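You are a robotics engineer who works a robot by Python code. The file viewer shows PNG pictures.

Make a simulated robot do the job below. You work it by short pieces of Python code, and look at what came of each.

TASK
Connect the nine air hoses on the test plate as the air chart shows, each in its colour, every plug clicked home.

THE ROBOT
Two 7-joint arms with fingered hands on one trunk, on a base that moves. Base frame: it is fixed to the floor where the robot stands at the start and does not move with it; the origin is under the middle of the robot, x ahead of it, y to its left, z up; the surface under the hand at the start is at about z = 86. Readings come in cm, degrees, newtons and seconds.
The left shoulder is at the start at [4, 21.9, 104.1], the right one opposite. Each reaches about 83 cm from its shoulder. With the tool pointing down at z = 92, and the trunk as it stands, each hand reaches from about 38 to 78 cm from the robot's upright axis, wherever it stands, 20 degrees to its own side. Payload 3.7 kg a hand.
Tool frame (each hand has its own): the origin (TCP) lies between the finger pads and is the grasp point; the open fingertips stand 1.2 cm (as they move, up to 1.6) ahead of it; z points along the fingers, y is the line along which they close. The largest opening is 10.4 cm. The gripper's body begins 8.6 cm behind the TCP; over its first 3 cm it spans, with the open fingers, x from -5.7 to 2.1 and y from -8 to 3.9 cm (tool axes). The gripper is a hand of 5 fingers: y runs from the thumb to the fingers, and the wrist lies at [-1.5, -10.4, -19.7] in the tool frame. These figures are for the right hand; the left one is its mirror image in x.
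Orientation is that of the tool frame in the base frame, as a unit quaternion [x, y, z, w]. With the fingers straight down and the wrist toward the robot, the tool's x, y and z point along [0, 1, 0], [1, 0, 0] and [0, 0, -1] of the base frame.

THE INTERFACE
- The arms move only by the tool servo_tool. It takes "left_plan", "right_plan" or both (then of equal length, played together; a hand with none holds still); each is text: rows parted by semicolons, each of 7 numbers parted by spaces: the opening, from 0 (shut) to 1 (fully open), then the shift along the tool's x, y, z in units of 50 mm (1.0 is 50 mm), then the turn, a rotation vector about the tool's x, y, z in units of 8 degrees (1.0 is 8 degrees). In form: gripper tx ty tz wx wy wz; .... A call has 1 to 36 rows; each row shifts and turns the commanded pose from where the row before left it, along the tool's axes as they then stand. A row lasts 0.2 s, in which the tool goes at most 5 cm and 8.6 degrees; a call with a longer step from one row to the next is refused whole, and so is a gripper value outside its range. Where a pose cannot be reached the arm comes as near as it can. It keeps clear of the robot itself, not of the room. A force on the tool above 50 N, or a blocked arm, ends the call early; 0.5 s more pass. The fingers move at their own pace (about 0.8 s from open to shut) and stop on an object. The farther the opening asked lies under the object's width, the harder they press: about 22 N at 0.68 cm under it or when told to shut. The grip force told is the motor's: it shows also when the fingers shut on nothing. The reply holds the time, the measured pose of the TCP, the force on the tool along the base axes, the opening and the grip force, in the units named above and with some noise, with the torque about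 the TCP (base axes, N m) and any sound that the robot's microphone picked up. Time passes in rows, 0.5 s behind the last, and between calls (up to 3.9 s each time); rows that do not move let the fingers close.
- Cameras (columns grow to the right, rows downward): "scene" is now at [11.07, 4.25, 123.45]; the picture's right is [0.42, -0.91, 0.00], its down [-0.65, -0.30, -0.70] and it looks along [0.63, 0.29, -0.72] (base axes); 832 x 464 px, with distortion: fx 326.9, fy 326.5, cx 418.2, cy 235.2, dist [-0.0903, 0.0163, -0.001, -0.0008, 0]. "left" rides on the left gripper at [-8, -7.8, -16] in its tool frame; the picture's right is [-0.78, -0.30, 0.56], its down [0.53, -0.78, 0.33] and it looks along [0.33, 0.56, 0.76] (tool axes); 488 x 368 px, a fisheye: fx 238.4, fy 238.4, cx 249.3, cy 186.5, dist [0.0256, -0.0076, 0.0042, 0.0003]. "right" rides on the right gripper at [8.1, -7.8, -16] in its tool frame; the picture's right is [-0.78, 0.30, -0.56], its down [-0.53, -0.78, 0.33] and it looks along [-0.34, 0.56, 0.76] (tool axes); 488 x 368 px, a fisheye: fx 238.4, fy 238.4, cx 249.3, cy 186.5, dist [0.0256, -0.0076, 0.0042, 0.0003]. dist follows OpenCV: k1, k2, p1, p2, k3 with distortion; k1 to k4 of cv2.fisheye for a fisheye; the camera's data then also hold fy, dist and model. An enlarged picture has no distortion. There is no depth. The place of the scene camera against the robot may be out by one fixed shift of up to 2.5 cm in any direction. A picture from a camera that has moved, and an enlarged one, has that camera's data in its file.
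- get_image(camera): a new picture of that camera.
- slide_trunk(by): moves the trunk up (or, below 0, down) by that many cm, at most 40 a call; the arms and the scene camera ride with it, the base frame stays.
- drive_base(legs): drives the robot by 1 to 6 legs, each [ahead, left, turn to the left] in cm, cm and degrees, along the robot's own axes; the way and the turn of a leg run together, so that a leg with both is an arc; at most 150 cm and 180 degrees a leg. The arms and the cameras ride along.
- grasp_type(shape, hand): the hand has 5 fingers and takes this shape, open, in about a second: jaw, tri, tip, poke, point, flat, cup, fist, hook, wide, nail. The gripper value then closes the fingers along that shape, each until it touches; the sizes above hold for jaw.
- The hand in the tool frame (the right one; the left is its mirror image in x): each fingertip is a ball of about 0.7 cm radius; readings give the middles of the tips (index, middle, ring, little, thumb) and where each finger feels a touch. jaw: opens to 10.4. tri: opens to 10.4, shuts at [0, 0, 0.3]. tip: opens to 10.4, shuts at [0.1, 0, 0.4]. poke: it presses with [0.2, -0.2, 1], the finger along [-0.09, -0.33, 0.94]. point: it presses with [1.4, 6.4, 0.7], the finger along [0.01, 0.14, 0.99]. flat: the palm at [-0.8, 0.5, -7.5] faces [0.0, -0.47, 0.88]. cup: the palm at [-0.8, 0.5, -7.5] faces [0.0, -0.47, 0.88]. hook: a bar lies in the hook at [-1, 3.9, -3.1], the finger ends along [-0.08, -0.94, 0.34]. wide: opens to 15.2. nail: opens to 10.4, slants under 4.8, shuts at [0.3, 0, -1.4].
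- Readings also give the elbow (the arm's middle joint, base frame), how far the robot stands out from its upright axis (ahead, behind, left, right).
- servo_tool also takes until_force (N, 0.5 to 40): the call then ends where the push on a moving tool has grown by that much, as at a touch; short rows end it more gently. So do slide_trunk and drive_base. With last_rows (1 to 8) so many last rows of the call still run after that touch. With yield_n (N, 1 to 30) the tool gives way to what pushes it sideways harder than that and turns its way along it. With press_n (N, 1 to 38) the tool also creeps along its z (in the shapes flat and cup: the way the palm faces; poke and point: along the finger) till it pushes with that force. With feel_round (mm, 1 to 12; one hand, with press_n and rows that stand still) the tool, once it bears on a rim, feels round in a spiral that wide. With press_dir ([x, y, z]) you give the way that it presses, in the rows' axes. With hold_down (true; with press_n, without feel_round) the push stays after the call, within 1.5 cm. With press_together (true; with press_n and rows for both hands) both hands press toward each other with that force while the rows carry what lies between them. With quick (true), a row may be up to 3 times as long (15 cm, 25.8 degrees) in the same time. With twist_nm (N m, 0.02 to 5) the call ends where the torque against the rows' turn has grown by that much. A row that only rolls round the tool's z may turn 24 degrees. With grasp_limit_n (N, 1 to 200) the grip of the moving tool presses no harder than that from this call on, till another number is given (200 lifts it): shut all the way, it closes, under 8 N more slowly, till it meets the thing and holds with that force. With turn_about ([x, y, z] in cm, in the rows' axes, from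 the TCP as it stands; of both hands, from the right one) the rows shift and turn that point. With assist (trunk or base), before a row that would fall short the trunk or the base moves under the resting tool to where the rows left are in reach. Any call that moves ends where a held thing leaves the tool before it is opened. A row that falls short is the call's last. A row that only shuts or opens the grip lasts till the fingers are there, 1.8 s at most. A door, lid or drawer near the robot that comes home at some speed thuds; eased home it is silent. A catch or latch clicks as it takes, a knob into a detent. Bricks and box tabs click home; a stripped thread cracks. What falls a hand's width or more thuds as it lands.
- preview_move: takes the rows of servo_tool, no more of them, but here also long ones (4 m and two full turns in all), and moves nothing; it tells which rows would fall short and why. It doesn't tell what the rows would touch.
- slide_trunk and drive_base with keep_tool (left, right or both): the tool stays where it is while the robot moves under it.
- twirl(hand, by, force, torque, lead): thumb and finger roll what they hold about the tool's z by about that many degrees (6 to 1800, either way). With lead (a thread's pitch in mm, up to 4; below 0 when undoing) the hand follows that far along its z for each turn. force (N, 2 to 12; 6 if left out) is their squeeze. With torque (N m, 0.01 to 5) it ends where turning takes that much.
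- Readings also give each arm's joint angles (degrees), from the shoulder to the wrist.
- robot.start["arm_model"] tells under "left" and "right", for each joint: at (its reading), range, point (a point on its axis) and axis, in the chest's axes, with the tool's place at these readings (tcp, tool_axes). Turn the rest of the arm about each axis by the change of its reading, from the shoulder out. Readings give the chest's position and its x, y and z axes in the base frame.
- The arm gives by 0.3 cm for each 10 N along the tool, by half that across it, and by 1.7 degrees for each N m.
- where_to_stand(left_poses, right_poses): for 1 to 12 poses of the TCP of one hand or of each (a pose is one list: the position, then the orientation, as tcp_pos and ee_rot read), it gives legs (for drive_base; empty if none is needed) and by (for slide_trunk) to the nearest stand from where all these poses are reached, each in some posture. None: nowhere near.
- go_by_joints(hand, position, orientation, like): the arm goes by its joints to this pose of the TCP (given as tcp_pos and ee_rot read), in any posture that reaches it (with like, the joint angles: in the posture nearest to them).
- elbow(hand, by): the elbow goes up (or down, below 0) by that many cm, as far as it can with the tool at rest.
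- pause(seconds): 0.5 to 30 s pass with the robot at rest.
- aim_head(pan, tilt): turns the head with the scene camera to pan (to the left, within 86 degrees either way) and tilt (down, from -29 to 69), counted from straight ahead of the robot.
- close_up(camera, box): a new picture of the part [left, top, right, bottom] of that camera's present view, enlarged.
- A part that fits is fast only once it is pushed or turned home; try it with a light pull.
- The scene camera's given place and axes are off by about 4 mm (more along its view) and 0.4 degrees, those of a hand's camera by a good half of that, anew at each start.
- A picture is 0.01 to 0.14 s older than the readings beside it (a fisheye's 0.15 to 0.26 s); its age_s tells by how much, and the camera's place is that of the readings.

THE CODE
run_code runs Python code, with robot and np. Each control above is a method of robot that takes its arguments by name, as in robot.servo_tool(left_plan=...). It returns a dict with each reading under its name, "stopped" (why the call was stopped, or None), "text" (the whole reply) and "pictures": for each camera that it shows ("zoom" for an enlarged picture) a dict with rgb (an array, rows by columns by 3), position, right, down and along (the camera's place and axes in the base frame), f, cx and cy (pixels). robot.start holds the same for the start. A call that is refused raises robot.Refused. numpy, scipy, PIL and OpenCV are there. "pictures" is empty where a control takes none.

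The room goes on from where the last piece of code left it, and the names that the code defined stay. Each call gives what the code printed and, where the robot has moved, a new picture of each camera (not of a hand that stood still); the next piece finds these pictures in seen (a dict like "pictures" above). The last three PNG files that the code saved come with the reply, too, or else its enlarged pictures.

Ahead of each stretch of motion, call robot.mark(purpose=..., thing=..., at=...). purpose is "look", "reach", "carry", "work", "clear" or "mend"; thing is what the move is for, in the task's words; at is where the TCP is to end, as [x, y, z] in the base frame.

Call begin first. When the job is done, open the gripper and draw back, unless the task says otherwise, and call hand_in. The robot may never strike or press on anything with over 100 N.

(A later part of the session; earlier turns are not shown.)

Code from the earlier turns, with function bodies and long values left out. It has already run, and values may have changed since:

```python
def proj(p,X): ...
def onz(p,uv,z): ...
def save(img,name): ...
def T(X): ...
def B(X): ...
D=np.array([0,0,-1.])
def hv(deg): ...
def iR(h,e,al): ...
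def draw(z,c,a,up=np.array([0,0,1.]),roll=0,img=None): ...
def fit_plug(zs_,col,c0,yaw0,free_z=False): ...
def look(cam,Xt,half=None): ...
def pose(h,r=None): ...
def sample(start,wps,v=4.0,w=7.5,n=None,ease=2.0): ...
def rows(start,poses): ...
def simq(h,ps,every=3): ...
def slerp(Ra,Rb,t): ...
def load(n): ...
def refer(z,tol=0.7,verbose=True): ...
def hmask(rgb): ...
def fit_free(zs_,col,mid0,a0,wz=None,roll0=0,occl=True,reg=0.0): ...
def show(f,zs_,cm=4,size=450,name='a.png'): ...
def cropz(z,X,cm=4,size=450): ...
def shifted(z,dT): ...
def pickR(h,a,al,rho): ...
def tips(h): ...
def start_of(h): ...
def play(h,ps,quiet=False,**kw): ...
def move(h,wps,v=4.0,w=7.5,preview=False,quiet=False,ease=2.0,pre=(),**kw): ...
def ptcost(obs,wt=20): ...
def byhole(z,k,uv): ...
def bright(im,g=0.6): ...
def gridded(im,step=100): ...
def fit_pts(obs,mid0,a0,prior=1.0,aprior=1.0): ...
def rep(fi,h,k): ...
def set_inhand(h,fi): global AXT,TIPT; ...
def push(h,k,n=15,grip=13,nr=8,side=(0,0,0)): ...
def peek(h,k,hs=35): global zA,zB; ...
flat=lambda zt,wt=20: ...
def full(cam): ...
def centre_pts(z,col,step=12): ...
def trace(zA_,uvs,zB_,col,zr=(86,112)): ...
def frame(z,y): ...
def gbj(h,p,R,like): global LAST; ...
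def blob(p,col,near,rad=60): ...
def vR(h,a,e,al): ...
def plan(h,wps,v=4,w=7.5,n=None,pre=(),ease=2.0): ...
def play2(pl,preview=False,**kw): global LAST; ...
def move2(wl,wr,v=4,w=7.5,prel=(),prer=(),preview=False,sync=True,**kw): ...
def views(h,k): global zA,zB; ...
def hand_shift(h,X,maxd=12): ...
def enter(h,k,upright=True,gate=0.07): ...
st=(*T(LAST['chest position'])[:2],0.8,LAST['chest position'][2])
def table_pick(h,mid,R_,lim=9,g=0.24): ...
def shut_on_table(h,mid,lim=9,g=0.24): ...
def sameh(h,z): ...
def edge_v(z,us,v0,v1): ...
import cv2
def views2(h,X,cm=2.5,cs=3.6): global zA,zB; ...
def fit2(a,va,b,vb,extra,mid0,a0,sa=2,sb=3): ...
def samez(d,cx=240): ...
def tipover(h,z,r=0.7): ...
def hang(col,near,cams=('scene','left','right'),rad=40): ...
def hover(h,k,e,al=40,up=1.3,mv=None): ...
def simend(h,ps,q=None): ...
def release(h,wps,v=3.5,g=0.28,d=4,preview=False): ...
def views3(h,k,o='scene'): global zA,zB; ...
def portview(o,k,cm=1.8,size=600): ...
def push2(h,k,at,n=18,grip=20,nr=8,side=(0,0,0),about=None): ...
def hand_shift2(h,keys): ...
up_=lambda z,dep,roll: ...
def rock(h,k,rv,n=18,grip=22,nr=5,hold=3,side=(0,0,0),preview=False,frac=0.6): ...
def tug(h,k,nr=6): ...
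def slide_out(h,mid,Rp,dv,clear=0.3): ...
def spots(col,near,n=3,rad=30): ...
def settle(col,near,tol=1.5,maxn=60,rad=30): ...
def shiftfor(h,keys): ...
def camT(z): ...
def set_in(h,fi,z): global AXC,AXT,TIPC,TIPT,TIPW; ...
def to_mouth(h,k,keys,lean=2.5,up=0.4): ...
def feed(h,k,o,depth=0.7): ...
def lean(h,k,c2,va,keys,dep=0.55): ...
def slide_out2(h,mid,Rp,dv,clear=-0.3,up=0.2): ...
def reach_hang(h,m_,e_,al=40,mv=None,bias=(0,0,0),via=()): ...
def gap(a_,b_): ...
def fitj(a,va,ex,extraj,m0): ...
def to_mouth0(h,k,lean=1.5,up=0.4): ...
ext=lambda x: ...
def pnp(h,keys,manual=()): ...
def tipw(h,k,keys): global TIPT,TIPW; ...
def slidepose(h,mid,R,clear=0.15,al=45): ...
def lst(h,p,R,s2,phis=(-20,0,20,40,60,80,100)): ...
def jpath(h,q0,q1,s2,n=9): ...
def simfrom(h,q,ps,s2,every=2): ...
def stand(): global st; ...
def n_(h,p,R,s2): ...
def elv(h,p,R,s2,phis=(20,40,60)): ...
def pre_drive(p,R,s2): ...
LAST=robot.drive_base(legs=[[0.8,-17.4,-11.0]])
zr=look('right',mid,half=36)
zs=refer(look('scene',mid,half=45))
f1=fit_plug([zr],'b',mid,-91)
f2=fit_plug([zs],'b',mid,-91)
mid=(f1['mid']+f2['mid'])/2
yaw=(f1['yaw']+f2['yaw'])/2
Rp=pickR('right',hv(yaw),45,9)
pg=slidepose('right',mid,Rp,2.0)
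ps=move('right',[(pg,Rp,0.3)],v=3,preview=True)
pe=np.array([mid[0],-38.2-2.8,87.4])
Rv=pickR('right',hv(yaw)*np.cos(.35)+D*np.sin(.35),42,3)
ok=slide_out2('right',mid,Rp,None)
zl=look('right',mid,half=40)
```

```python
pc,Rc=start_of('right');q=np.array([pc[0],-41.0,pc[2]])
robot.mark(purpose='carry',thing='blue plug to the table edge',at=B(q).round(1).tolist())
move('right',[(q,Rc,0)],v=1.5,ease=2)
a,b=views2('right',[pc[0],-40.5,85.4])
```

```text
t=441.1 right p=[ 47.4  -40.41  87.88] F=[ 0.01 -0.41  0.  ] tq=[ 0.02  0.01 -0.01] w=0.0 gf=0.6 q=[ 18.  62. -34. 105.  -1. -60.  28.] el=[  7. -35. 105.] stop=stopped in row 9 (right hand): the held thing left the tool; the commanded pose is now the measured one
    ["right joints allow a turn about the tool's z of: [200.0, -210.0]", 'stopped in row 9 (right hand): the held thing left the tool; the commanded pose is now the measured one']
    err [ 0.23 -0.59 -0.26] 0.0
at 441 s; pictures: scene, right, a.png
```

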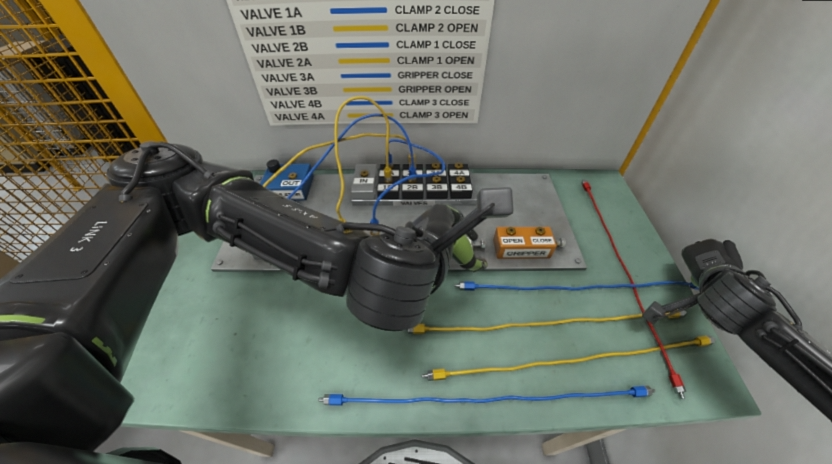

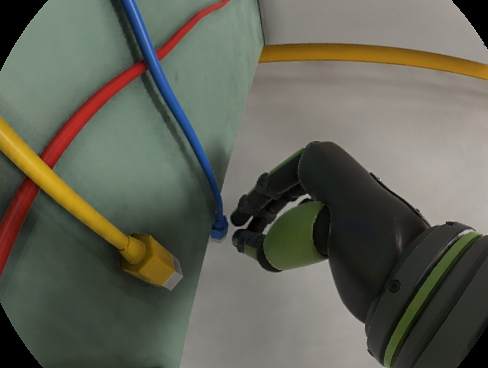

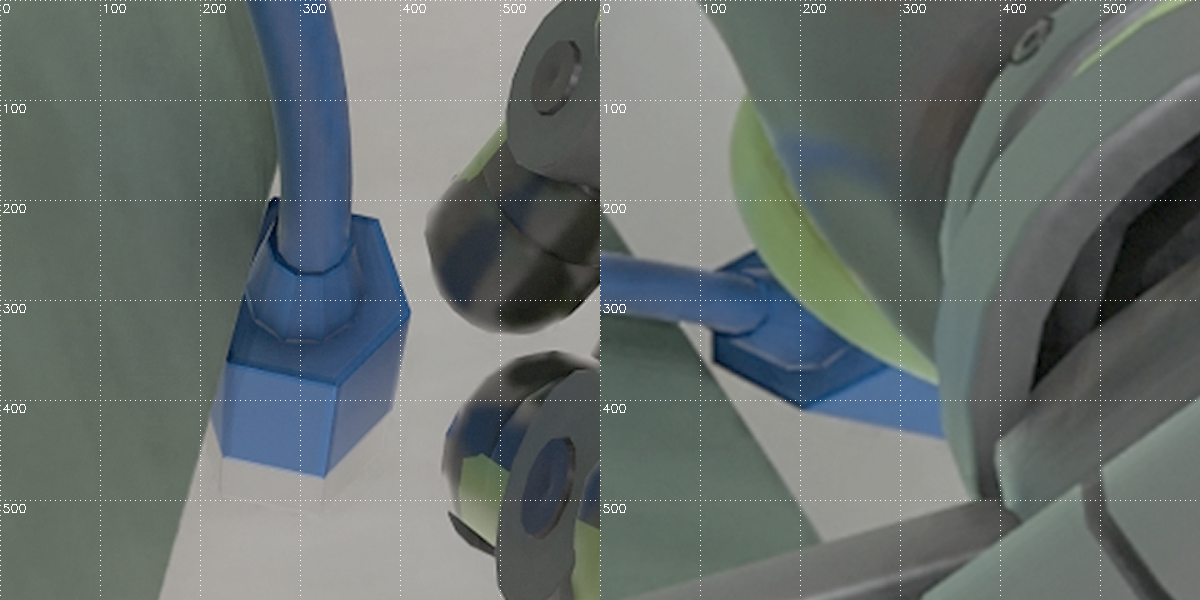

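```python
a0=hv(-90)*np.cos(.35)+D*np.sin(.35)
va=[(227,361),(336,384),(409,312),(377,219),(273,198),None]
```

```text
at 441 s; pictures: none, as the robot has not moved
```

```python
ex=[(a,-0.78,0,(224,456),3),(a,-0.78,-1,(325,477),3),(a,-0.78,-2,(392,408),3)]
m0=[47.5,-40.3,85.3]
fa=fit2(a,va,None,[],ex,m0,a0);fb=fit2(a,va,b,[(113,362),(203,407)],ex,m0,a0)
for f in (fa,fb): print(f['mid'],f['at'],f['cost'])
save(np.hstack([draw(z,fb['c'],fb['a'],fb['up'],fb['roll'],bright(z['rgb'],.6)) for z in (a,b)]),'a.png')
```

```text
[ 46.86 -40.05  85.69] [ 0.02 -0.95 -0.31] 1.1276610406890561
[ 46.87 -40.04  85.69] [-0.   -0.95 -0.31] 57.583222812799676
at 441 s; pictures: a.png
```

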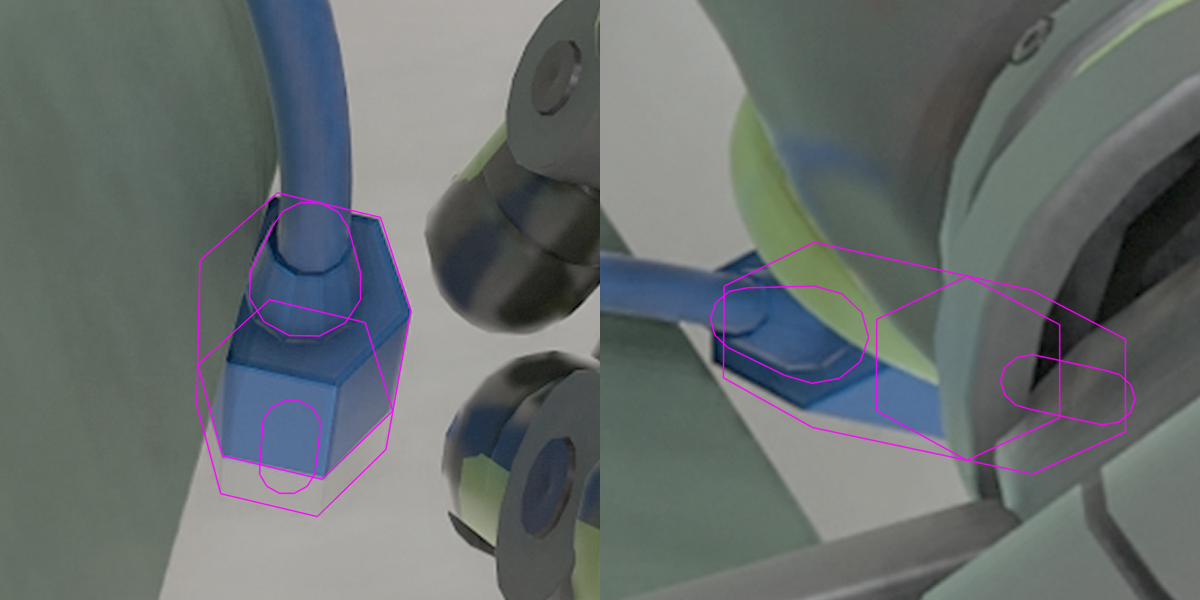

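```python
for uv in [(275,175),(215,410),(162,595)]: print(T(onz(a,uv,86)))
for uv in [(10,215),(90,335),(218,540)]: print(T(onz(b,uv,86)))
m_=(fa['mid']+fb['mid'])/2;ax=fa['at']
Rv=pickR('right',ax,42,3);pv=m_-Rv@np.array([-0.1,0.05,0.55]);print(pv,Rv)
print(pv+Rv@np.array([0.97,1.3,0.4]),pv+Rv@np.array([0,-1.4,0.35]))
ps=move('right',[(pv+[0,-0.3,1.6],Rv,0.3),(pv,Rv,0.3)],v=1.2,pre=(0.3,),preview=True);simq('right',ps)
```

```text
[ 47.29 -37.96  86.  ]
[ 45.46 -38.01  86.  ]
[ 44.12 -37.96  86.  ]
[ 48.13 -37.84  86.  ]
[ 46.92 -37.84  86.  ]
[ 44.93 -37.76  86.  ]
[ 46.79 -39.69  86.11] [[ 0.02  1.    0.04]
 [ 0.87  0.   -0.5 ]
 [-0.5   0.05 -0.87]]
[ 48.13 -39.04  85.35] [ 45.41 -39.86  85.74]
7 rows: ['every row is in reach', 'right fingertips at the last pose, as now bent (base frame): [[54.7, -28.0, 85.3], [54.9, -29.6, 86.2], [53.3, -28.3, 92.1], [53.3, -29.0, 93.3], [53.7, -29.0, 85.8]]']
0 True [ 18.  61. -34. 105.  -1. -61.  28.] [  7. -35. 105.]
3 True [ 21.  66. -33. 104.  21. -57.  21.] [  7. -37. 107.]
6 True [ 21.  65. -33. 102.  23. -55.  20.] [  7. -37. 107.]
at 441 s; pictures: scene
```

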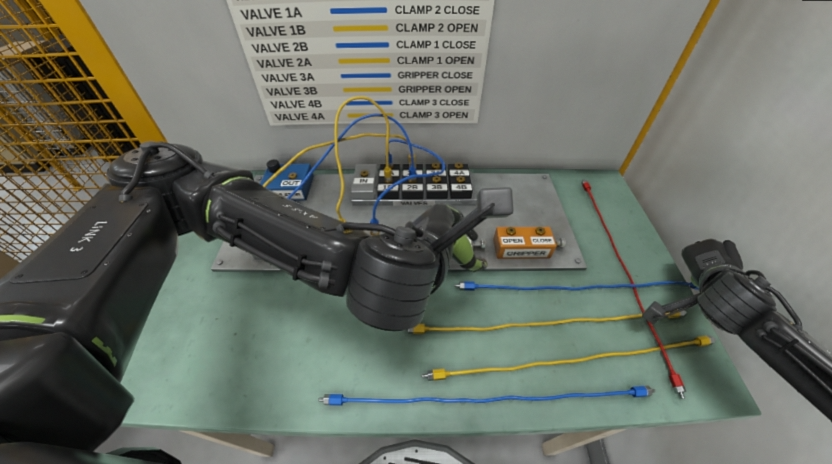

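```python
robot.mark(purpose='reach',thing='overhanging blue plug',at=B(pv).round(1).tolist())
move('right',[(pv+[0,-0.3,1.6],Rv,0.3),(pv,Rv,0.3)],v=1.2,pre=(0.3,))
p,R=pose('right');print(R.T@(m_-p));zl=look('right',m_,half=40);sz=samez(zl);save(tipover('right',sz),'b.png');print(proj(sz,B(m_)))
```

```text
t=443.5 right p=[ 46.82 -39.79  86.09] F=[ 0.5  -0.52  1.6 ] tq=[-0.01 -0.04 -0.03] w=2.98 gf=0.0 q=[ 21.  65. -33. 102.  24. -55.  20.] el=[  7. -36. 107.] stop=None
    ['right_touch: [[1.61, 3.09, -0.75], -, -, -, -]', "right joints allow a turn about the tool's z of: [210.0, -190.0]"]
    err [-0.02  0.1   0.02] 0.11
[-0.02  0.03  0.48]
[209.6  255.14]
at 443 s; pictures: scene, right, b.png
```

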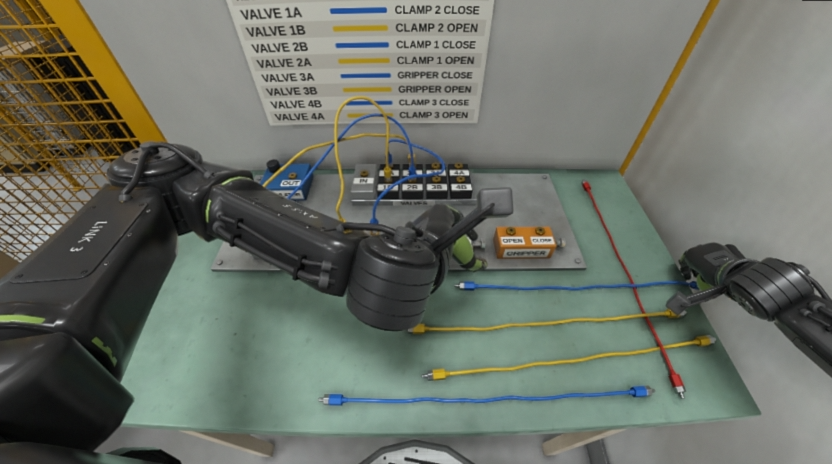

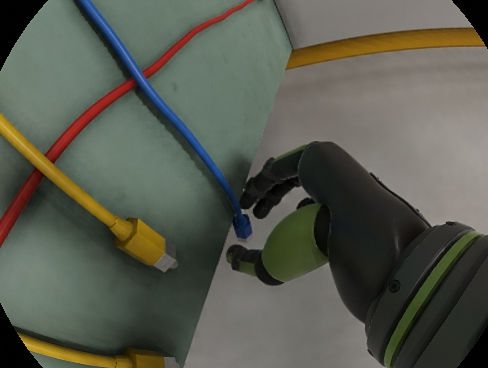

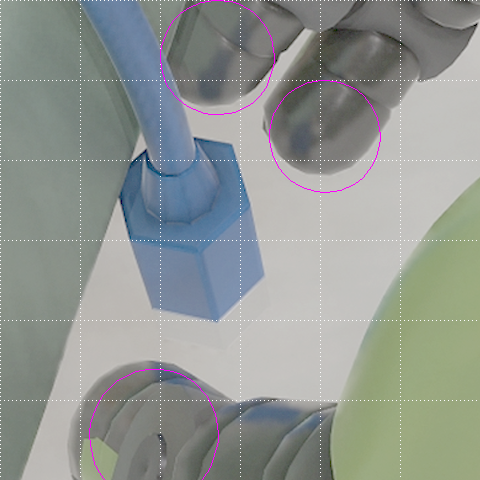

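```python
pc,Rc=start_of('right');play('right',[(pc,Rc,0.2),(pc,Rc,0)],grasp_limit_n=13);print(LAST['right_fingertips'])
zl=look('right',m_,half=40);sz=samez(zl);save(tipover('right',sz),'b.png')
# plan the hold and the left hand's grasp
for hp in ([46,-12,129.5],[46,-6,129.5],[50,-12,129.5]):
    for e in (60,70,80):
        Rh=vR('right',[0,-0.1,-1],hv(e),42);print(hp,e,n_('right',np.array(hp),Rh,st),elv('right',np.array(hp),Rh,st))
```

```text
t=444.8 right p=[ 46.83 -39.77  86.1 ] F=[ 0.26 -0.67  1.5 ] tq=[-0.   -0.05 -0.05] w=1.74 gf=8.9 q=[ 20.  65. -33. 102.  24. -55.  20.] el=[  7. -36. 107.] stop=None
    ['left_mean force: [0.07, 0.01, -0.24]', 'right_mean force: [0.43, -0.5, 0.55]', 'right_touch: [[0.54, 1.05, 0.17], [-0.45, 0.98, 0.83], -, -, [0.32, -0.44, 0.29]]', "right joints allow a turn about the tool's z of: [210.0, -190.0]"]
    err [-0.04  0.09  0.01] 0.15
[[0.79, 1.41, 0.42], [-0.94, 1.33, 0.22], [-2.58, -0.69, -6.23], [-3.6, -0.79, -6.71], [-0.01, -0.98, 0.08]]
[46, -12, 129.5] 60 40..100 [(40, [24, -33, 119]), (60, [18, -36, 124])]
[46, -12, 129.5] 70 40..100 [(40, [23, -34, 119]), (60, [17, -37, 124])]
[46, -12, 129.5] 80 30..100 [(40, [23, -34, 119]), (60, [17, -37, 124])]
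[46, -6, 129.5] 60 50..110 [(60, [24, -33, 124])]
[46, -6, 129.5] 70 40..110 [(40, [28, -30, 119]), (60, [22, -34, 124])]
[46, -6, 129.5] 80 40..110 [(40, [27, -31, 119]), (60, [21, -35, 124])]
[50, -12, 129.5] 60 40..110 [(40, [26, -31, 119]), (60, [21, -35, 124])]
[50, -12, 129.5] 70 30..110 [(40, [25, -32, 119]), (60, [20, -35, 124])]
[50, -12, 129.5] 80 30..110 [(40, [25, -33, 119]), (60, [20, -35, 124])]
at 445 s; pictures: scene, right, b.png
```

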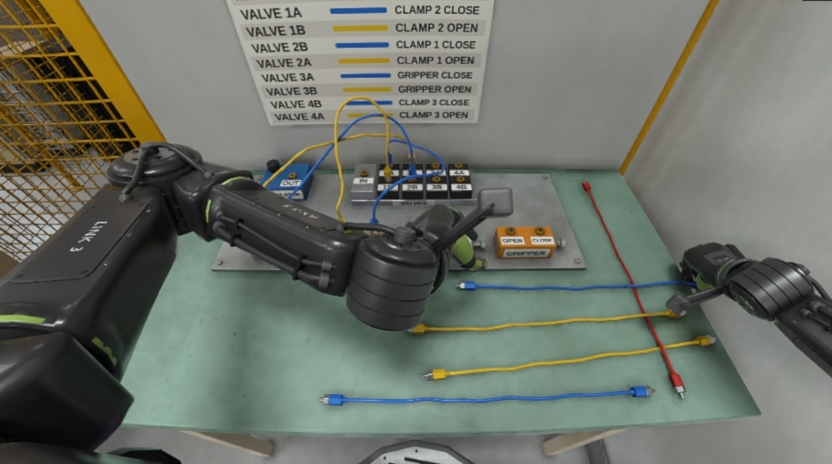

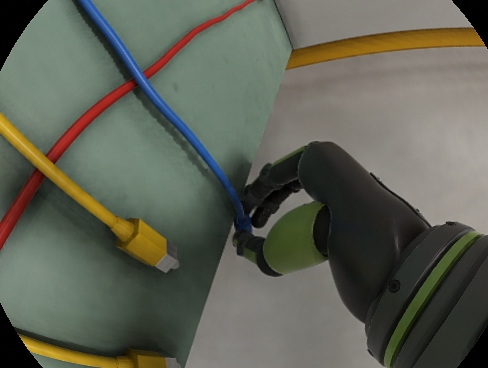

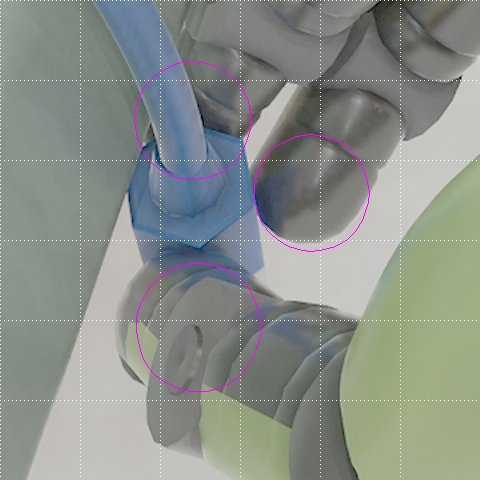

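```python
pc,Rc=start_of('right');Rh=vR('right',[0,-0.1,-1],hv(75),42)
wl=[(pc+[0,0.3,4],Rc,0),(np.array([47.5,-28,104]),slerp(Rc,Rh,0.55),0),(np.array([46,-11,121]),Rh,0)]
ps=plan('right',wl,v=3.2);simq('right',ps,2);print(len(ps))
print(robot.preview_move(right_plan='; '.join(rows((pc,Rc),ps+[(np.array([46,-11,129.5]),Rh,0)])))['text'].split('\n')[0])
for e in (-65,-75,-85):
    print(e,n_('left',np.array([47,-6,94]),iR('left',hv(e),40),st))
for e in (60,70,80):
    p_,R_=hover('right','3A',e);print(e,n_('right',p_,R_,st),elv('right',p_,R_,st))
for e in (-45,-55,-65,-75):
    p_,R_=hover('left','GC',e);print(e,n_('left',p_,R_,st),elv('left',p_,R_,st))
```

```text
0 True [ 21.  66. -33. 103.  24. -56.  20.] [  7. -37. 107.]
2 True [ 25.  70. -30. 107.  36. -60.  18.] [  7. -38. 110.]
4 True [ 30.  70. -25. 109.  50. -66.  20.] [  7. -38. 111.]
6 True [ 35.  68. -22. 111.  60. -72.  25.] [  9. -38. 111.]
8 True [ 41.  66. -20. 113.  67. -78.  33.] [ 10. -38. 111.]
10 True [ 48.  62. -19. 115.  71. -85.  42.] [ 13. -37. 111.]
12 True [ 55.  57. -19. 117.  74. -90.  52.] [ 16. -36. 111.]
14 True [ 61.  52. -19. 119.  76. -94.  64.] [ 19. -35. 112.]
16 True [ 65.  50. -19. 120.  77. -95.  70.] [ 21. -34. 112.]
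17
every row is in reach
-65 0..100
-75 0..110
-85 0..110
60 0..130 [(20, [33, -6, 104]), (40, [34, -10, 106]), (60, [35, -12, 109])]
70 0..130 [(20, [33, -7, 105]), (40, [34, -10, 107]), (60, [35, -12, 110])]
80 -10..130 [(20, [34, -7, 108]), (40, [35, -10, 109]), (60, [35, -11, 111])]
-45 30..100 [(40, [35, 22, 102]), (60, [39, 23, 106])]
-55 20..110 [(20, [30, 22, 98]), (40, [35, 24, 101]), (60, [40, 26, 106])]
-65 10..120 [(20, [31, 24, 97]), (40, [36, 27, 100]), (60, [40, 28, 105])]
-75 10..130 [(20, [31, 25, 96]), (40, [36, 29, 100]), (60, [41, 31, 105])]
at 445 s; pictures: scene
```

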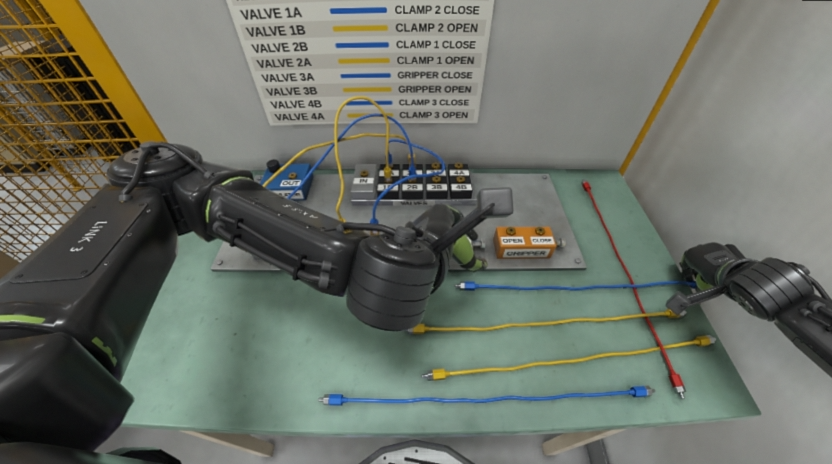

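```python
robot.mark(purpose='carry',thing='blue hose (valve 3A to gripper close)',at=B([46,-11,129.5]).round(1).tolist())
ps=plan('right',wl,v=3.2)
top=sample((wl[-1][0],Rh,0),[(np.array([46,-11,129.5]),Rh,0)],v=1.2,ease=2)
play('right',ps+top);print(LAST['right_fingertips'])
```

```text
t=450.9 right p=[ 45.83 -11.07 129.37] F=[ 0.33 -0.38 -0.9 ] tq=[-0.    0.03 -0.02] w=1.09 gf=12.6 q=[  85.   47.  -27.  109.   83. -101.   70.] el=[ 23. -33. 119.] stop=None
    ['right_touch: [[0.72, 0.87, 0.33], [-0.64, 0.96, 1.03], -, -, [0.24, -0.45, 0.31]]', "right joints allow a turn about the tool's z of: [120.0, -140.0]"]
    err [0.17 0.07 0.13] 0.2
[[0.85, 1.29, 0.4], [-0.94, 1.14, 0.28], [-2.52, -0.39, -6.57], [-3.72, -0.5, -7.15], [-0.05, -0.9, 0.19]]
at 451 s; pictures: scene, right
```

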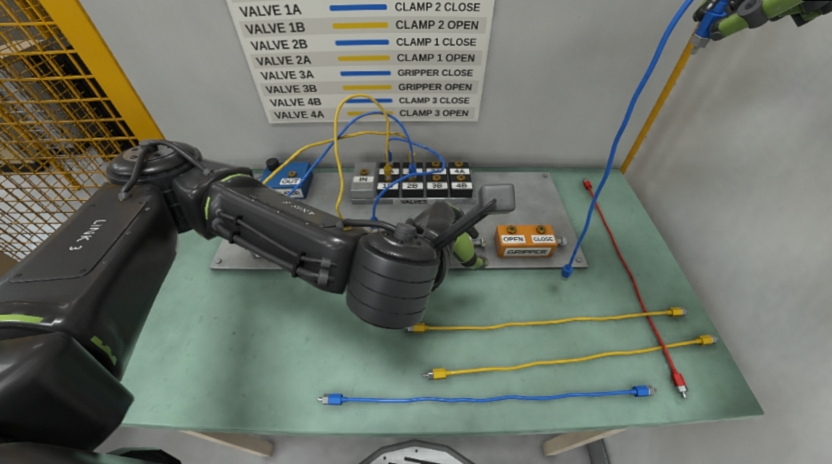

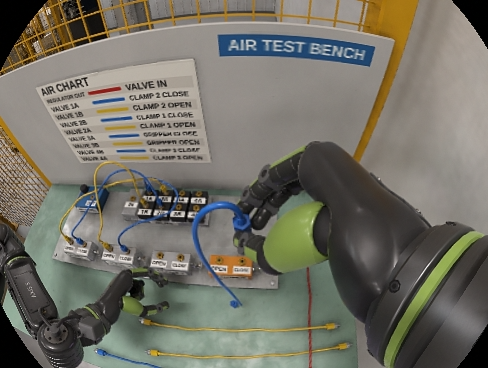

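```python
settle('b',[46,-8,93],rad=40)
f,Z=hang('b',[46,-8,93],('scene','left','right'))
```

```text
17 [(524, 271), (541, 271), (562, 268), (549, 267), (525, 269), (525, 269)] [525. 269.]
[array([525., 269.]), array([339., 246.])]
rough [45.17 -2.78 95.3 ]
mid [45.68 -3.6  93.85] axis [ 0.08 -0.03 -1.  ] cost -5.906575664802717
at 460 s; pictures: a.png
```

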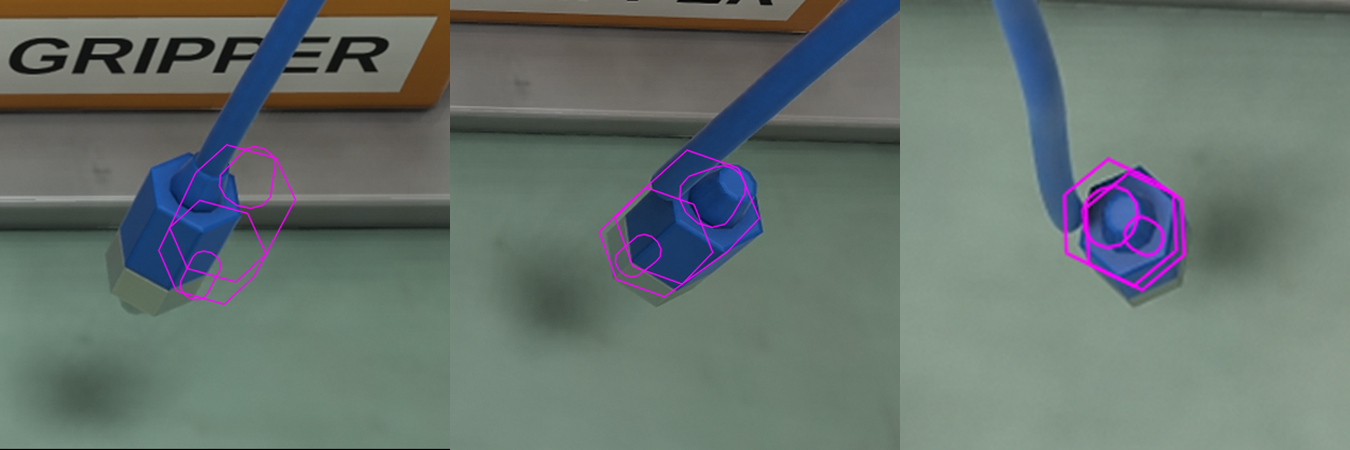

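```python
settle('b',[45.5,-5,93.5],rad=45,tol=1.0)
settle('b',[45.5,-5,93.5],rad=45,tol=1.0)
f,Z=hang('b',[45.5,-5,93.5],('scene','left','right'))
```

```text
5 [(525, 269), (525, 269)] [525. 269.]
5 [(525, 269), (525, 269)] [525. 269.]
[array([525., 269.]), array([339., 246.])]
rough [45.17 -2.78 95.3 ]
mid [45.67 -3.6  93.85] axis [ 0.08 -0.03 -1.  ] cost -5.8847103817421225
at 460 s; pictures: a.png
```

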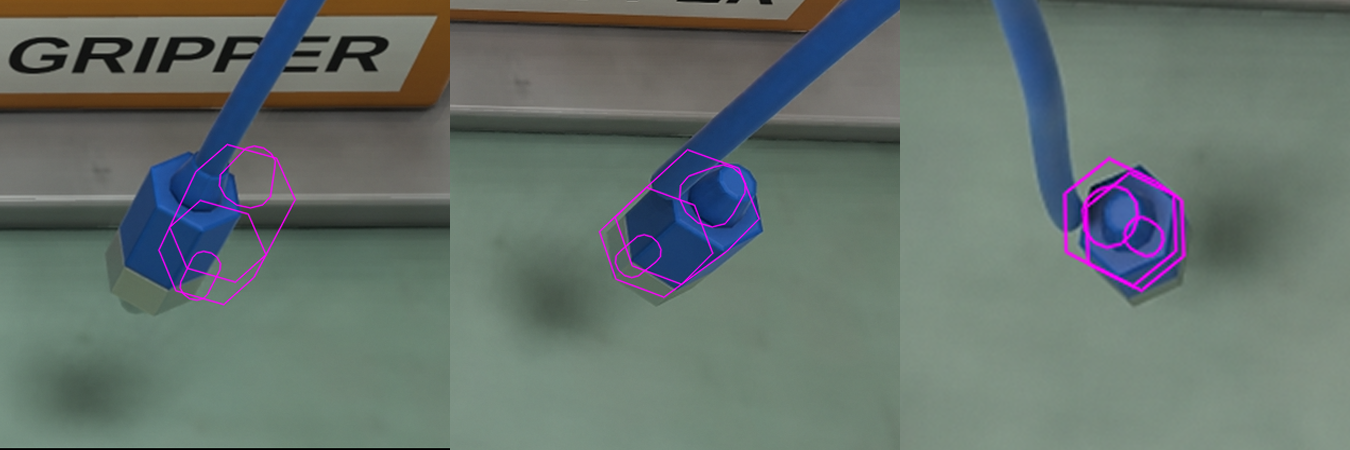

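```python
LAST=robot.pause(seconds=4)
for i in range(3):
    hist=[]
    for j in range(8): hist.append(tuple(blob(full('scene'),'b',[45.5,-5,93.5],45)))
    print(hist)
```

```text
[(np.float64(541.0), np.float64(270.0)), (np.float64(556.0), np.float64(270.0)), (np.float64(547.0), np.float64(267.0)), (np.float64(532.0), np.float64(265.0)), (np.float64(540.0), np.float64(270.0)), (np.float64(553.0), np.float64(271.0)), (np.float64(549.0), np.float64(268.0)), (np.float64(538.0), np.float64(266.0))]
[(np.float64(541.0), np.float64(268.0)), (np.float64(544.0), np.float64(269.0)), (np.float64(544.0), np.float64(268.0)), (np.float64(544.0), np.float64(269.0)), (np.float64(544.0), np.float64(269.0)), (np.float64(544.0), np.float64(268.0)), (np.float64(544.0), np.float64(268.0)), (np.float64(544.0), np.float64(269.0))]
[(np.float64(544.0), np.float64(268.0)), (np.float64(544.0), np.float64(269.0)), (np.float64(544.0), np.float64(269.0)), (np.float64(544.0), np.float64(268.0)), (np.float64(544.0), np.float64(269.0)), (np.float64(544.0), np.float64(268.0)), (np.float64(544.0), np.float64(269.0)), (np.float64(544.0), np.float64(269.0))]
at 467 s; pictures: scene
```

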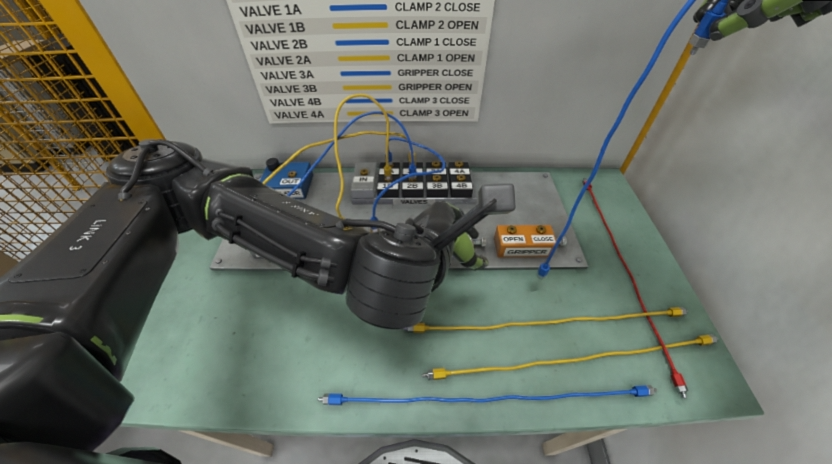

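```python
LAST=robot.pause(seconds=8)
hist=[tuple(int(v) for v in blob(full('scene'),'b',[45.5,-5,93.5],45)) for j in range(7)];print(hist)
f,Z=hang('b',[45.5,-6,93.5],('scene','left','right'))
```

```text
[(544, 268), (544, 268), (544, 268), (544, 268), (544, 268), (544, 268), (544, 268)]
[array([544., 268.]), array([353., 247.])]
rough [45.91 -5.93 93.85]
mid [45.87 -5.98 93.16] axis [ 0.02  0.   -1.  ] cost -9.931345818439002
at 475 s; pictures: scene, a.png
```

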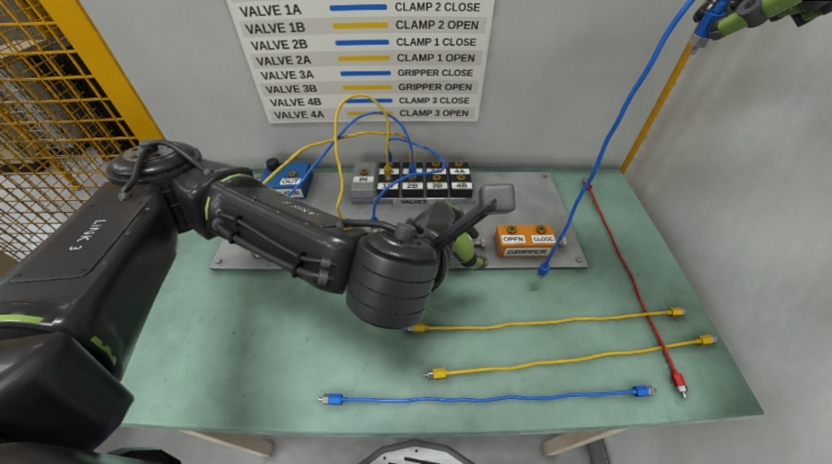

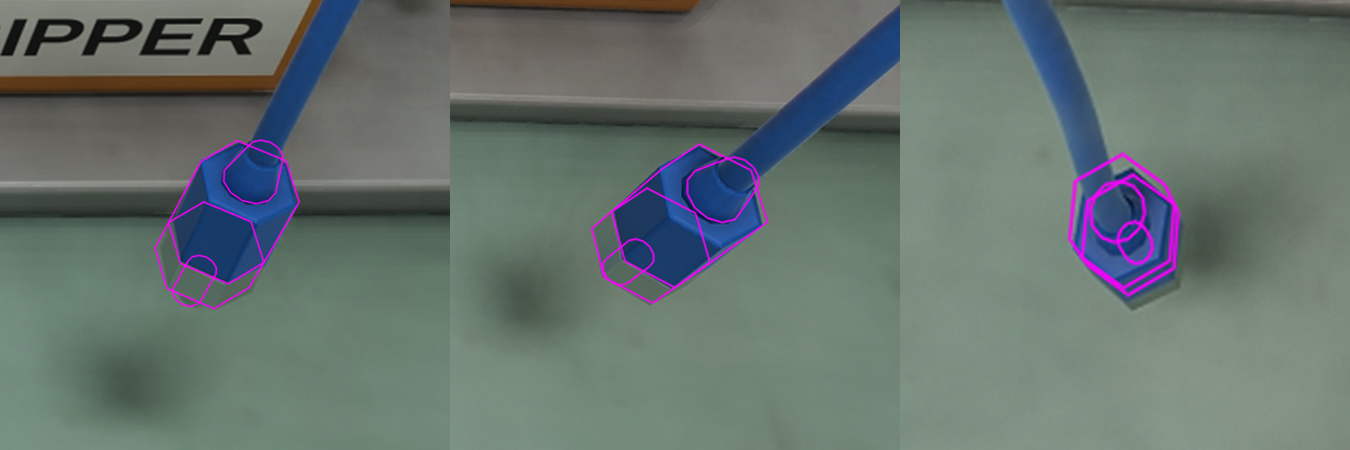

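```python
m_=f['mid'];e=reach_hang('left',m_,-70)
```

```text
t=477.0 left p=[45.8  -5.69 93.66] F=[-0.13  0.34 -0.3 ] tq=[-0.01  0.02  0.01] w=3.14 gf=0.1 q=[ 71.   4. -96. 110.  18. -94. 149.] el=[ 43.  31. 109.] stop=None
    ['right_touch: [[0.58, 1.02, 0.29], [-0.54, 0.74, 0.64], -, -, [0.19, -0.39, 0.19]]', "left joints allow a turn about the tool's z of: [120.0, -60.0]"]
    err [ 0.07 -0.01  0.  ] 0.22
[ 0.09 -0.04  0.57]
[288.65 259.37] [287.47 265.  ]
at 477 s; pictures: scene, left, b.png
```

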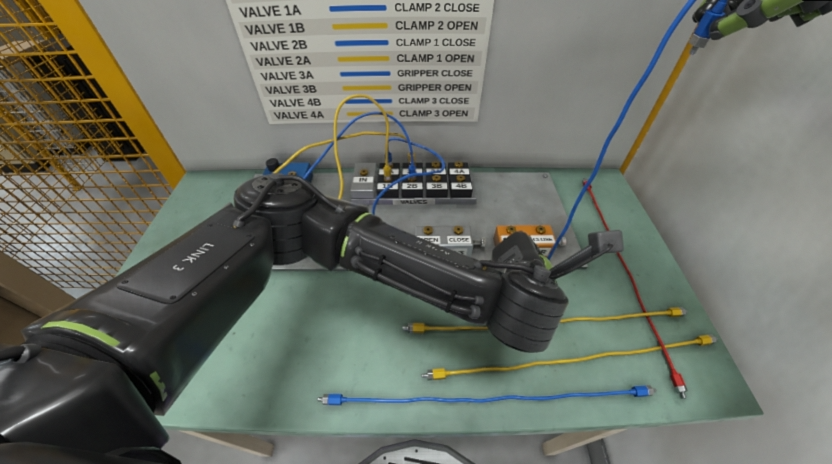

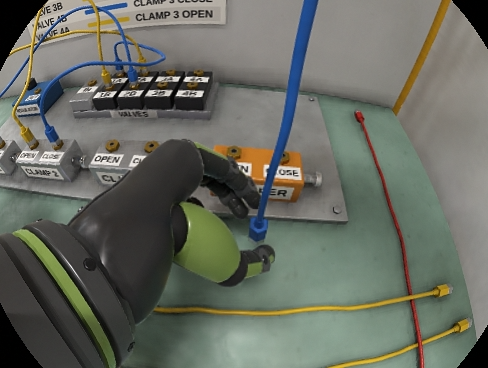

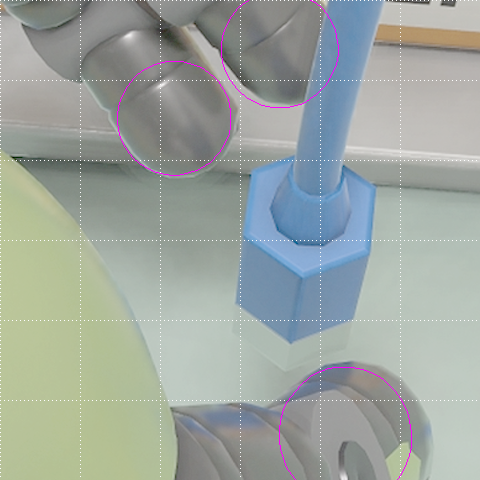

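```python
pc,Rc=start_of('left');play('left',[(pc,Rc,0.2),(pc,Rc,0)],grasp_limit_n=13);print(LAST['left_fingertips'])
zl=look('left',m_,half=40);sz=samez(zl);save(tipover('left',sz),'b.png')
z1=refer(look('scene',[71,12,97],half=60));z2=look('left',[71,12,97],half=70);z3=look('right',[71,12,97],half=40)
save(np.hstack([gridded(cv2.resize(z['rgb'],None,fx=1,fy=1))[:460] for z in (z1,z2,z3)]),'a.png');print([z['rgb'].shape for z in (z1,z2,z3)])
```

```text
t=478.7 left p=[45.82 -5.67 93.66] F=[ 0.54  0.6  -0.1 ] tq=[-0.01  0.02 -0.02] w=0.87 gf=11.0 q=[ 71.   4. -96. 110.  18. -94. 149.] el=[ 43.  31. 109.] stop=None
    ['left_mean force: [-0.08, 0.1, -0.19]', 'left_touch: [[-0.84, 0.62, 0.07], [0.58, 0.67, 1.09], -, -, [-0.2, -0.69, 0.39]]', 'right_mean force: [0.11, -0.04, -0.5]', 'right_touch: [[0.65, 0.94, 0.29], [-0.55, 0.64, 0.59], -, -, [0.12, -0.38, 0.16]]', "left joints allow a turn about the tool's z of: [120.0, -60.0]"]
    err [ 0.06 -0.03  0.  ] 0.18
[[-0.85, 1.1, 0.38], [0.9, 0.96, 0.36], [2.46, -0.58, -5.7], [3.57, -0.84, -6.34], [-0.03, -1.21, 0.32]]
refer ['3A', '4A', '3B', '4B'] shift [-0.01 -0.01 -0.02] rest 0.01
[(461, 832, 3), (488, 488, 3), (488, 488, 3)]
at 479 s; pictures: scene, left, b.png, a.png
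```

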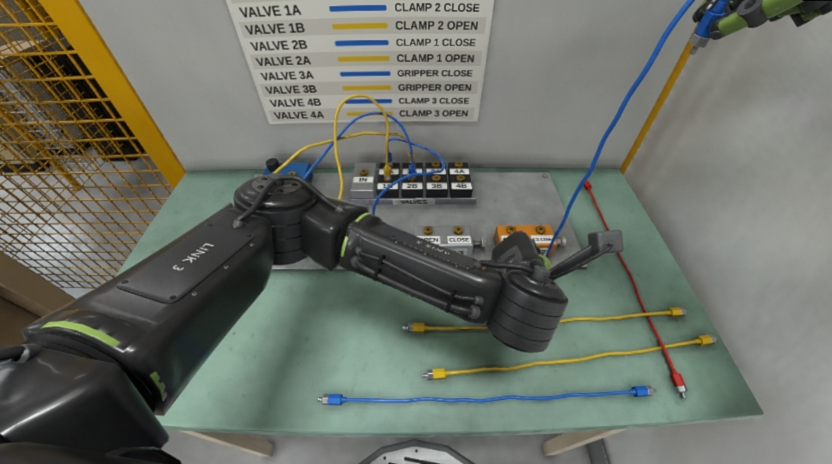

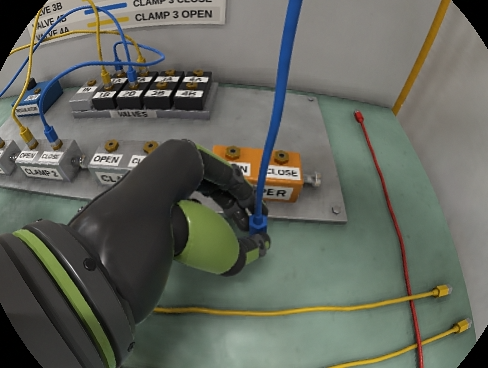

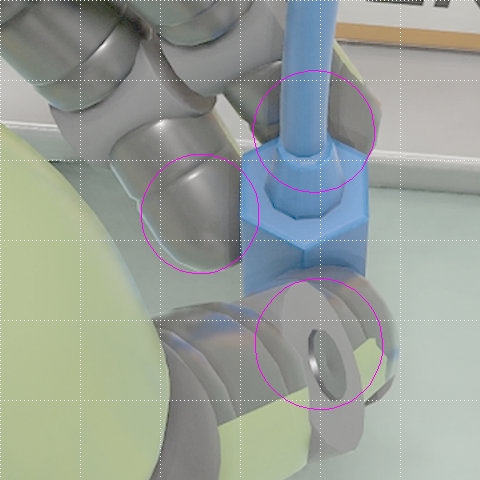

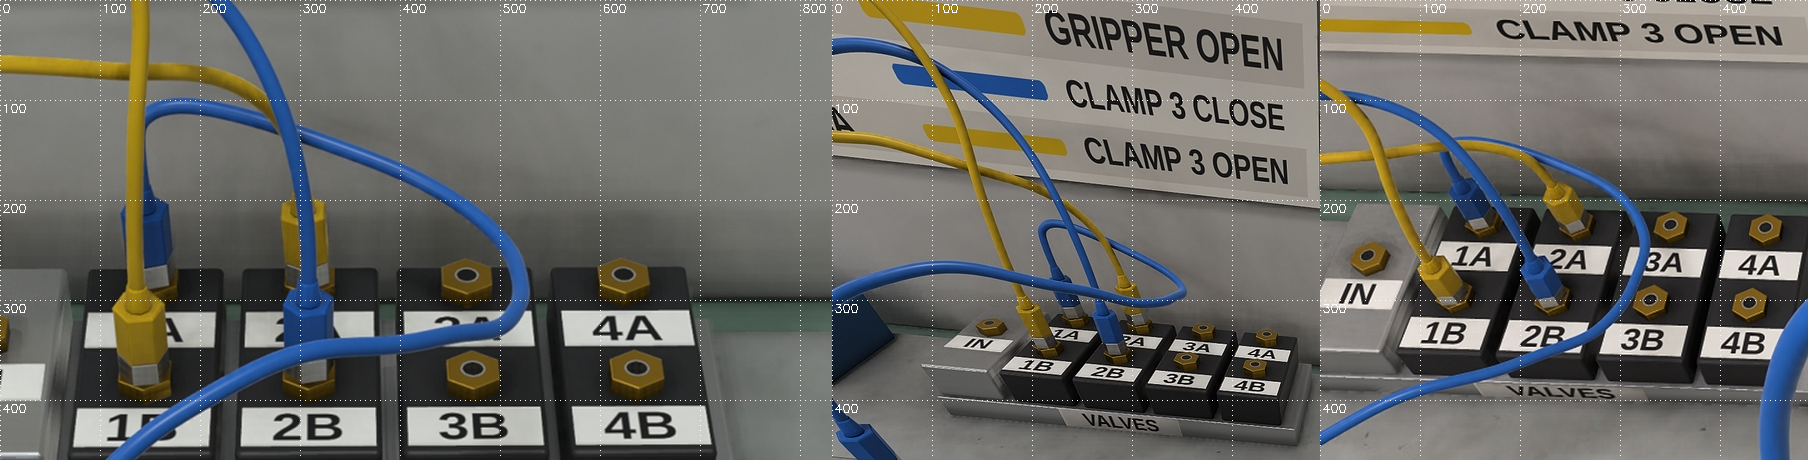

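```python
trace(z1,[(200,107),(330,145),(420,183),(490,230),(520,280),(500,328),(420,342),(320,350),(230,380),(130,450)],z2,'b',zr=(90,108))
trace(z1,[(330,145),(420,183),(490,230),(520,280),(500,328),(420,342),(320,350),(230,380)],z3,'b',zr=(90,108))
```

```text
(200, 107) [[77.0, 18.7, 97.4], [76.1, 18.6, 98.0]]
(330, 145) [[84.2, 14.6, 91.1], [76.2, 14.6, 96.5], [69.3, 14.5, 101.2], [59.5, 14.5, 107.8]]
(420, 183) [[76.1, 11.7, 95.2], [75.3, 11.7, 95.7], [74.8, 11.8, 96.1], [74.0, 11.8, 96.6], [73.6, 11.8, 96.9], [72.5, 11.9, 97.7], [65.2, 12.2, 102.8]]
(490, 230) [[72.2, 9.7, 96.2], [67.2, 10.1, 99.8], [62.4, 10.5, 103.3]]
(520, 280) [[68.7, 9.0, 97.0], [61.5, 9.8, 102.5], [60.7, 9.8, 103.1]]
(500, 328) [[65.2, 9.8, 98.0], [62.1, 10.1, 100.5], [59.9, 10.3, 102.2]]
(420, 342) [[66.0, 12.0, 96.9], [65.4, 12.0, 97.4], [62.3, 12.2, 99.9]]
(320, 350) [[70.0, 14.9, 93.4], [60.7, 14.8, 100.9]]
(230, 380) [[59.6, 17.1, 100.9], [59.3, 17.0, 101.1]]
(130, 450) [[58.5, 19.6, 99.5], [57.7, 19.5, 100.2]]
(330, 145) [[75.5, 14.6, 97.0], [70.0, 14.5, 100.7]]
(420, 183) [[74.5, 11.8, 96.3], [67.0, 12.1, 101.5]]
(490, 230) [[72.3, 9.7, 96.1], [57.8, 10.9, 106.7]]
(520, 280) [[68.9, 9.0, 96.8], [61.2, 9.8, 102.7]]
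(500, 328) [[67.2, 9.6, 96.4], [66.7, 9.7, 96.8], [66.1, 9.8, 97.3], [65.6, 9.8, 97.7], [64.3, 9.9, 98.7]]
(420, 342) [[74.2, 11.6, 90.3], [62.1, 12.2, 100.0]]
(320, 350) [[70.6, 14.9, 92.9], [60.2, 14.8, 101.3]]
(230, 380) [[57.3, 16.9, 102.8]]
at 479 s; pictures: none, as the robot has not moved
```

```python
pr,Rr=hover('right','3A',70,38);pl0,Rl0=start_of('left');pr0,Rr0=start_of('right')
Rl=iR('left',hv(-62),40)
wr=[(np.array([62,-5,114]),slerp(Rr0,Rr,0.6),0),(pr+[-0.8,-5,3.5],Rr,0),(pr,Rr,0)]
wl_=[(np.array([47,6,99]),slerp(Rl0,Rl,0.6),0),(np.array([50,15,102]),Rl,0)]
a_=plan('left',wl_,3.2);b_=plan('right',wr,3.2);n=len(b_);a_=plan('left',wl_,3.2,n=n-4);a_+= [a_[-1]]*4
print(gap(a_,b_));print([int(np.linalg.norm(x[0]-y[0])) for x,y in zip(a_,b_)])
simq('right',b_);simq('left',a_);play2({'left':a_,'right':b_},True)
```

```text
[21, 20, 20, 20, 21, 22, 23, 24, 23, 23, 24, 24, 25, 26, 26, 24, 22, 20, 20]
[35, 33, 31, 29, 27, 26, 24, 24, 23, 23, 24, 24, 25, 26, 26, 27, 27, 27, 27]
0 True [  85.   47.  -27.  109.   82. -100.   71.] [ 24. -34. 119.]
3 True [ 77.  43. -32. 107.  73. -92.  69.] [ 25. -32. 116.]
6 True [ 72.  37. -38. 101.  63. -83.  67.] [ 27. -30. 113.]
9 True [ 69.  29. -44.  90.  54. -74.  66.] [ 30. -26. 110.]
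12 True [ 68.  19. -48.  74.  49. -64.  62.] [ 32. -21. 109.]
15 True [ 67.   7. -51.  56.  44. -53.  60.] [ 34. -15. 108.]
18 True [ 66.  -0. -54.  47.  40. -47.  63.] [ 35. -11. 108.]
0 True [ 71.   5. -96. 110.  18. -95. 149.] [ 43.  31. 109.]
3 True [ 73.  11. -94. 119.  19. -99. 149.] [ 44.  35. 110.]
6 True [  75.   19.  -92.  128.   22. -101.  149.] [ 44.  39. 111.]
9 True [  76.   28.  -90.  134.   25. -101.  148.] [ 43.  44. 113.]
12 True [ 78.  39. -88. 138.  28. -97. 145.] [ 41.  49. 114.]
15 True [ 79.  42. -87. 139.  29. -95. 144.] [ 41.  51. 115.]
18 True [ 79.  42. -87. 139.  29. -95. 144.] [ 41.  51. 115.]
19 rows ['every row is in reach']
at 479 s; pictures: scene
```

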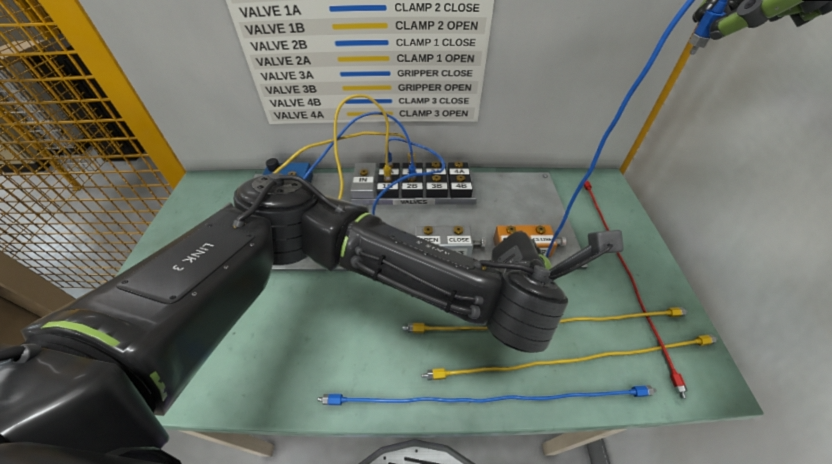

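```python
wl_=[(np.array([46.5,7,98]),slerp(Rl0,Rl,0.6),0),(np.array([48.5,19,100.5]),Rl,0)]
a_=plan('left',wl_,3.2,n=n-3);a_+= [a_[-1]]*3;print(gap(a_,b_))
robot.mark(purpose='carry',thing='blue hose to valve 3A',at=B(pr).round(1).tolist())
play2({'left':a_,'right':b_});print(LAST['right_fingertips'],LAST['left_fingertips'])
MIDT=np.array([-0.1,0.15,0.5]);c1,c2=views3('right','3A','scene')
```

```text
[21, 20, 20, 20, 21, 22, 24, 25, 25, 25, 26, 27, 28, 29, 29, 28, 26, 25, 24]
t=483.0 left p=[ 48.06  17.34 100.23] F=[ 0.15  0.68 -0.3 ] tq=[0.02 0.07 0.01] w=0.74 gf=8.4 q=[ 76.  47. -90. 144.  24. -94. 146.] el=[ 39.  53. 114.] stop=None
    ['left_touch: [[-0.85, 0.75, 0.29], [0.45, 0.73, 0.98], -, -, [-0.04, -0.75, 0.44]]', 'left hand out of reach, approached as far as the arm can: row 15 (row 15: joint 4 at its end (1 is at the shoulder); short by 1.4 cm and 0.0 degrees)', 'right_touch: [[0.61, 0.91, 0.29], [-0.5, 0.69, 0.74], -, -, [0.14, -0.4, 0.3]]', "left joints allow a turn about the tool's z of: [0.0, -40.0]", "right joints allow a turn about the tool's z of: [50.0, -60.0]"]
    err [0.44 1.66 0.27] 0.87
t=483.0 right p=[ 74.31   3.06 101.32] F=[ 0.41  0.01 -0.5 ] tq=[ 0.    0.02 -0.02] w=1.12 gf=13.3 q=[ 67.  11. -49.  61.  45. -57.  59.] el=[ 33. -17. 109.] stop=None
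    ['left_touch: [[-0.85, 0.75, 0.29], [0.45, 0.73, 0.98], -, -, [-0.04, -0.75, 0.44]]', 'left hand out of reach, approached as far as the arm can: row 15 (row 15: joint 4 at its end (1 is at the shoulder); short by 1.4 cm and 0.0 degrees)', 'right_touch: [[0.61, 0.91, 0.29], [-0.5, 0.69, 0.74], -, -, [0.14, -0.4, 0.3]]', "left joints allow a turn about the tool's z of: [0.0, -40.0]", "right joints allow a turn about the tool's z of: [50.0, -60.0]"]
    err [ 1.6   6.84 -5.55] 0.73
[[0.83, 1.23, 0.35], [-0.92, 1.01, 0.28], [-2.52, -0.39, -6.57], [-3.72, -0.5, -7.15], [0.01, -0.85, 0.2]] [[-0.85, 1.1, 0.38], [0.93, 0.92, 0.43], [2.48, -0.4, -6.69], [3.77, -0.64, -6.9], [-0.03, -1.21, 0.32]]
at 483 s; pictures: scene, right, left, a.png
```

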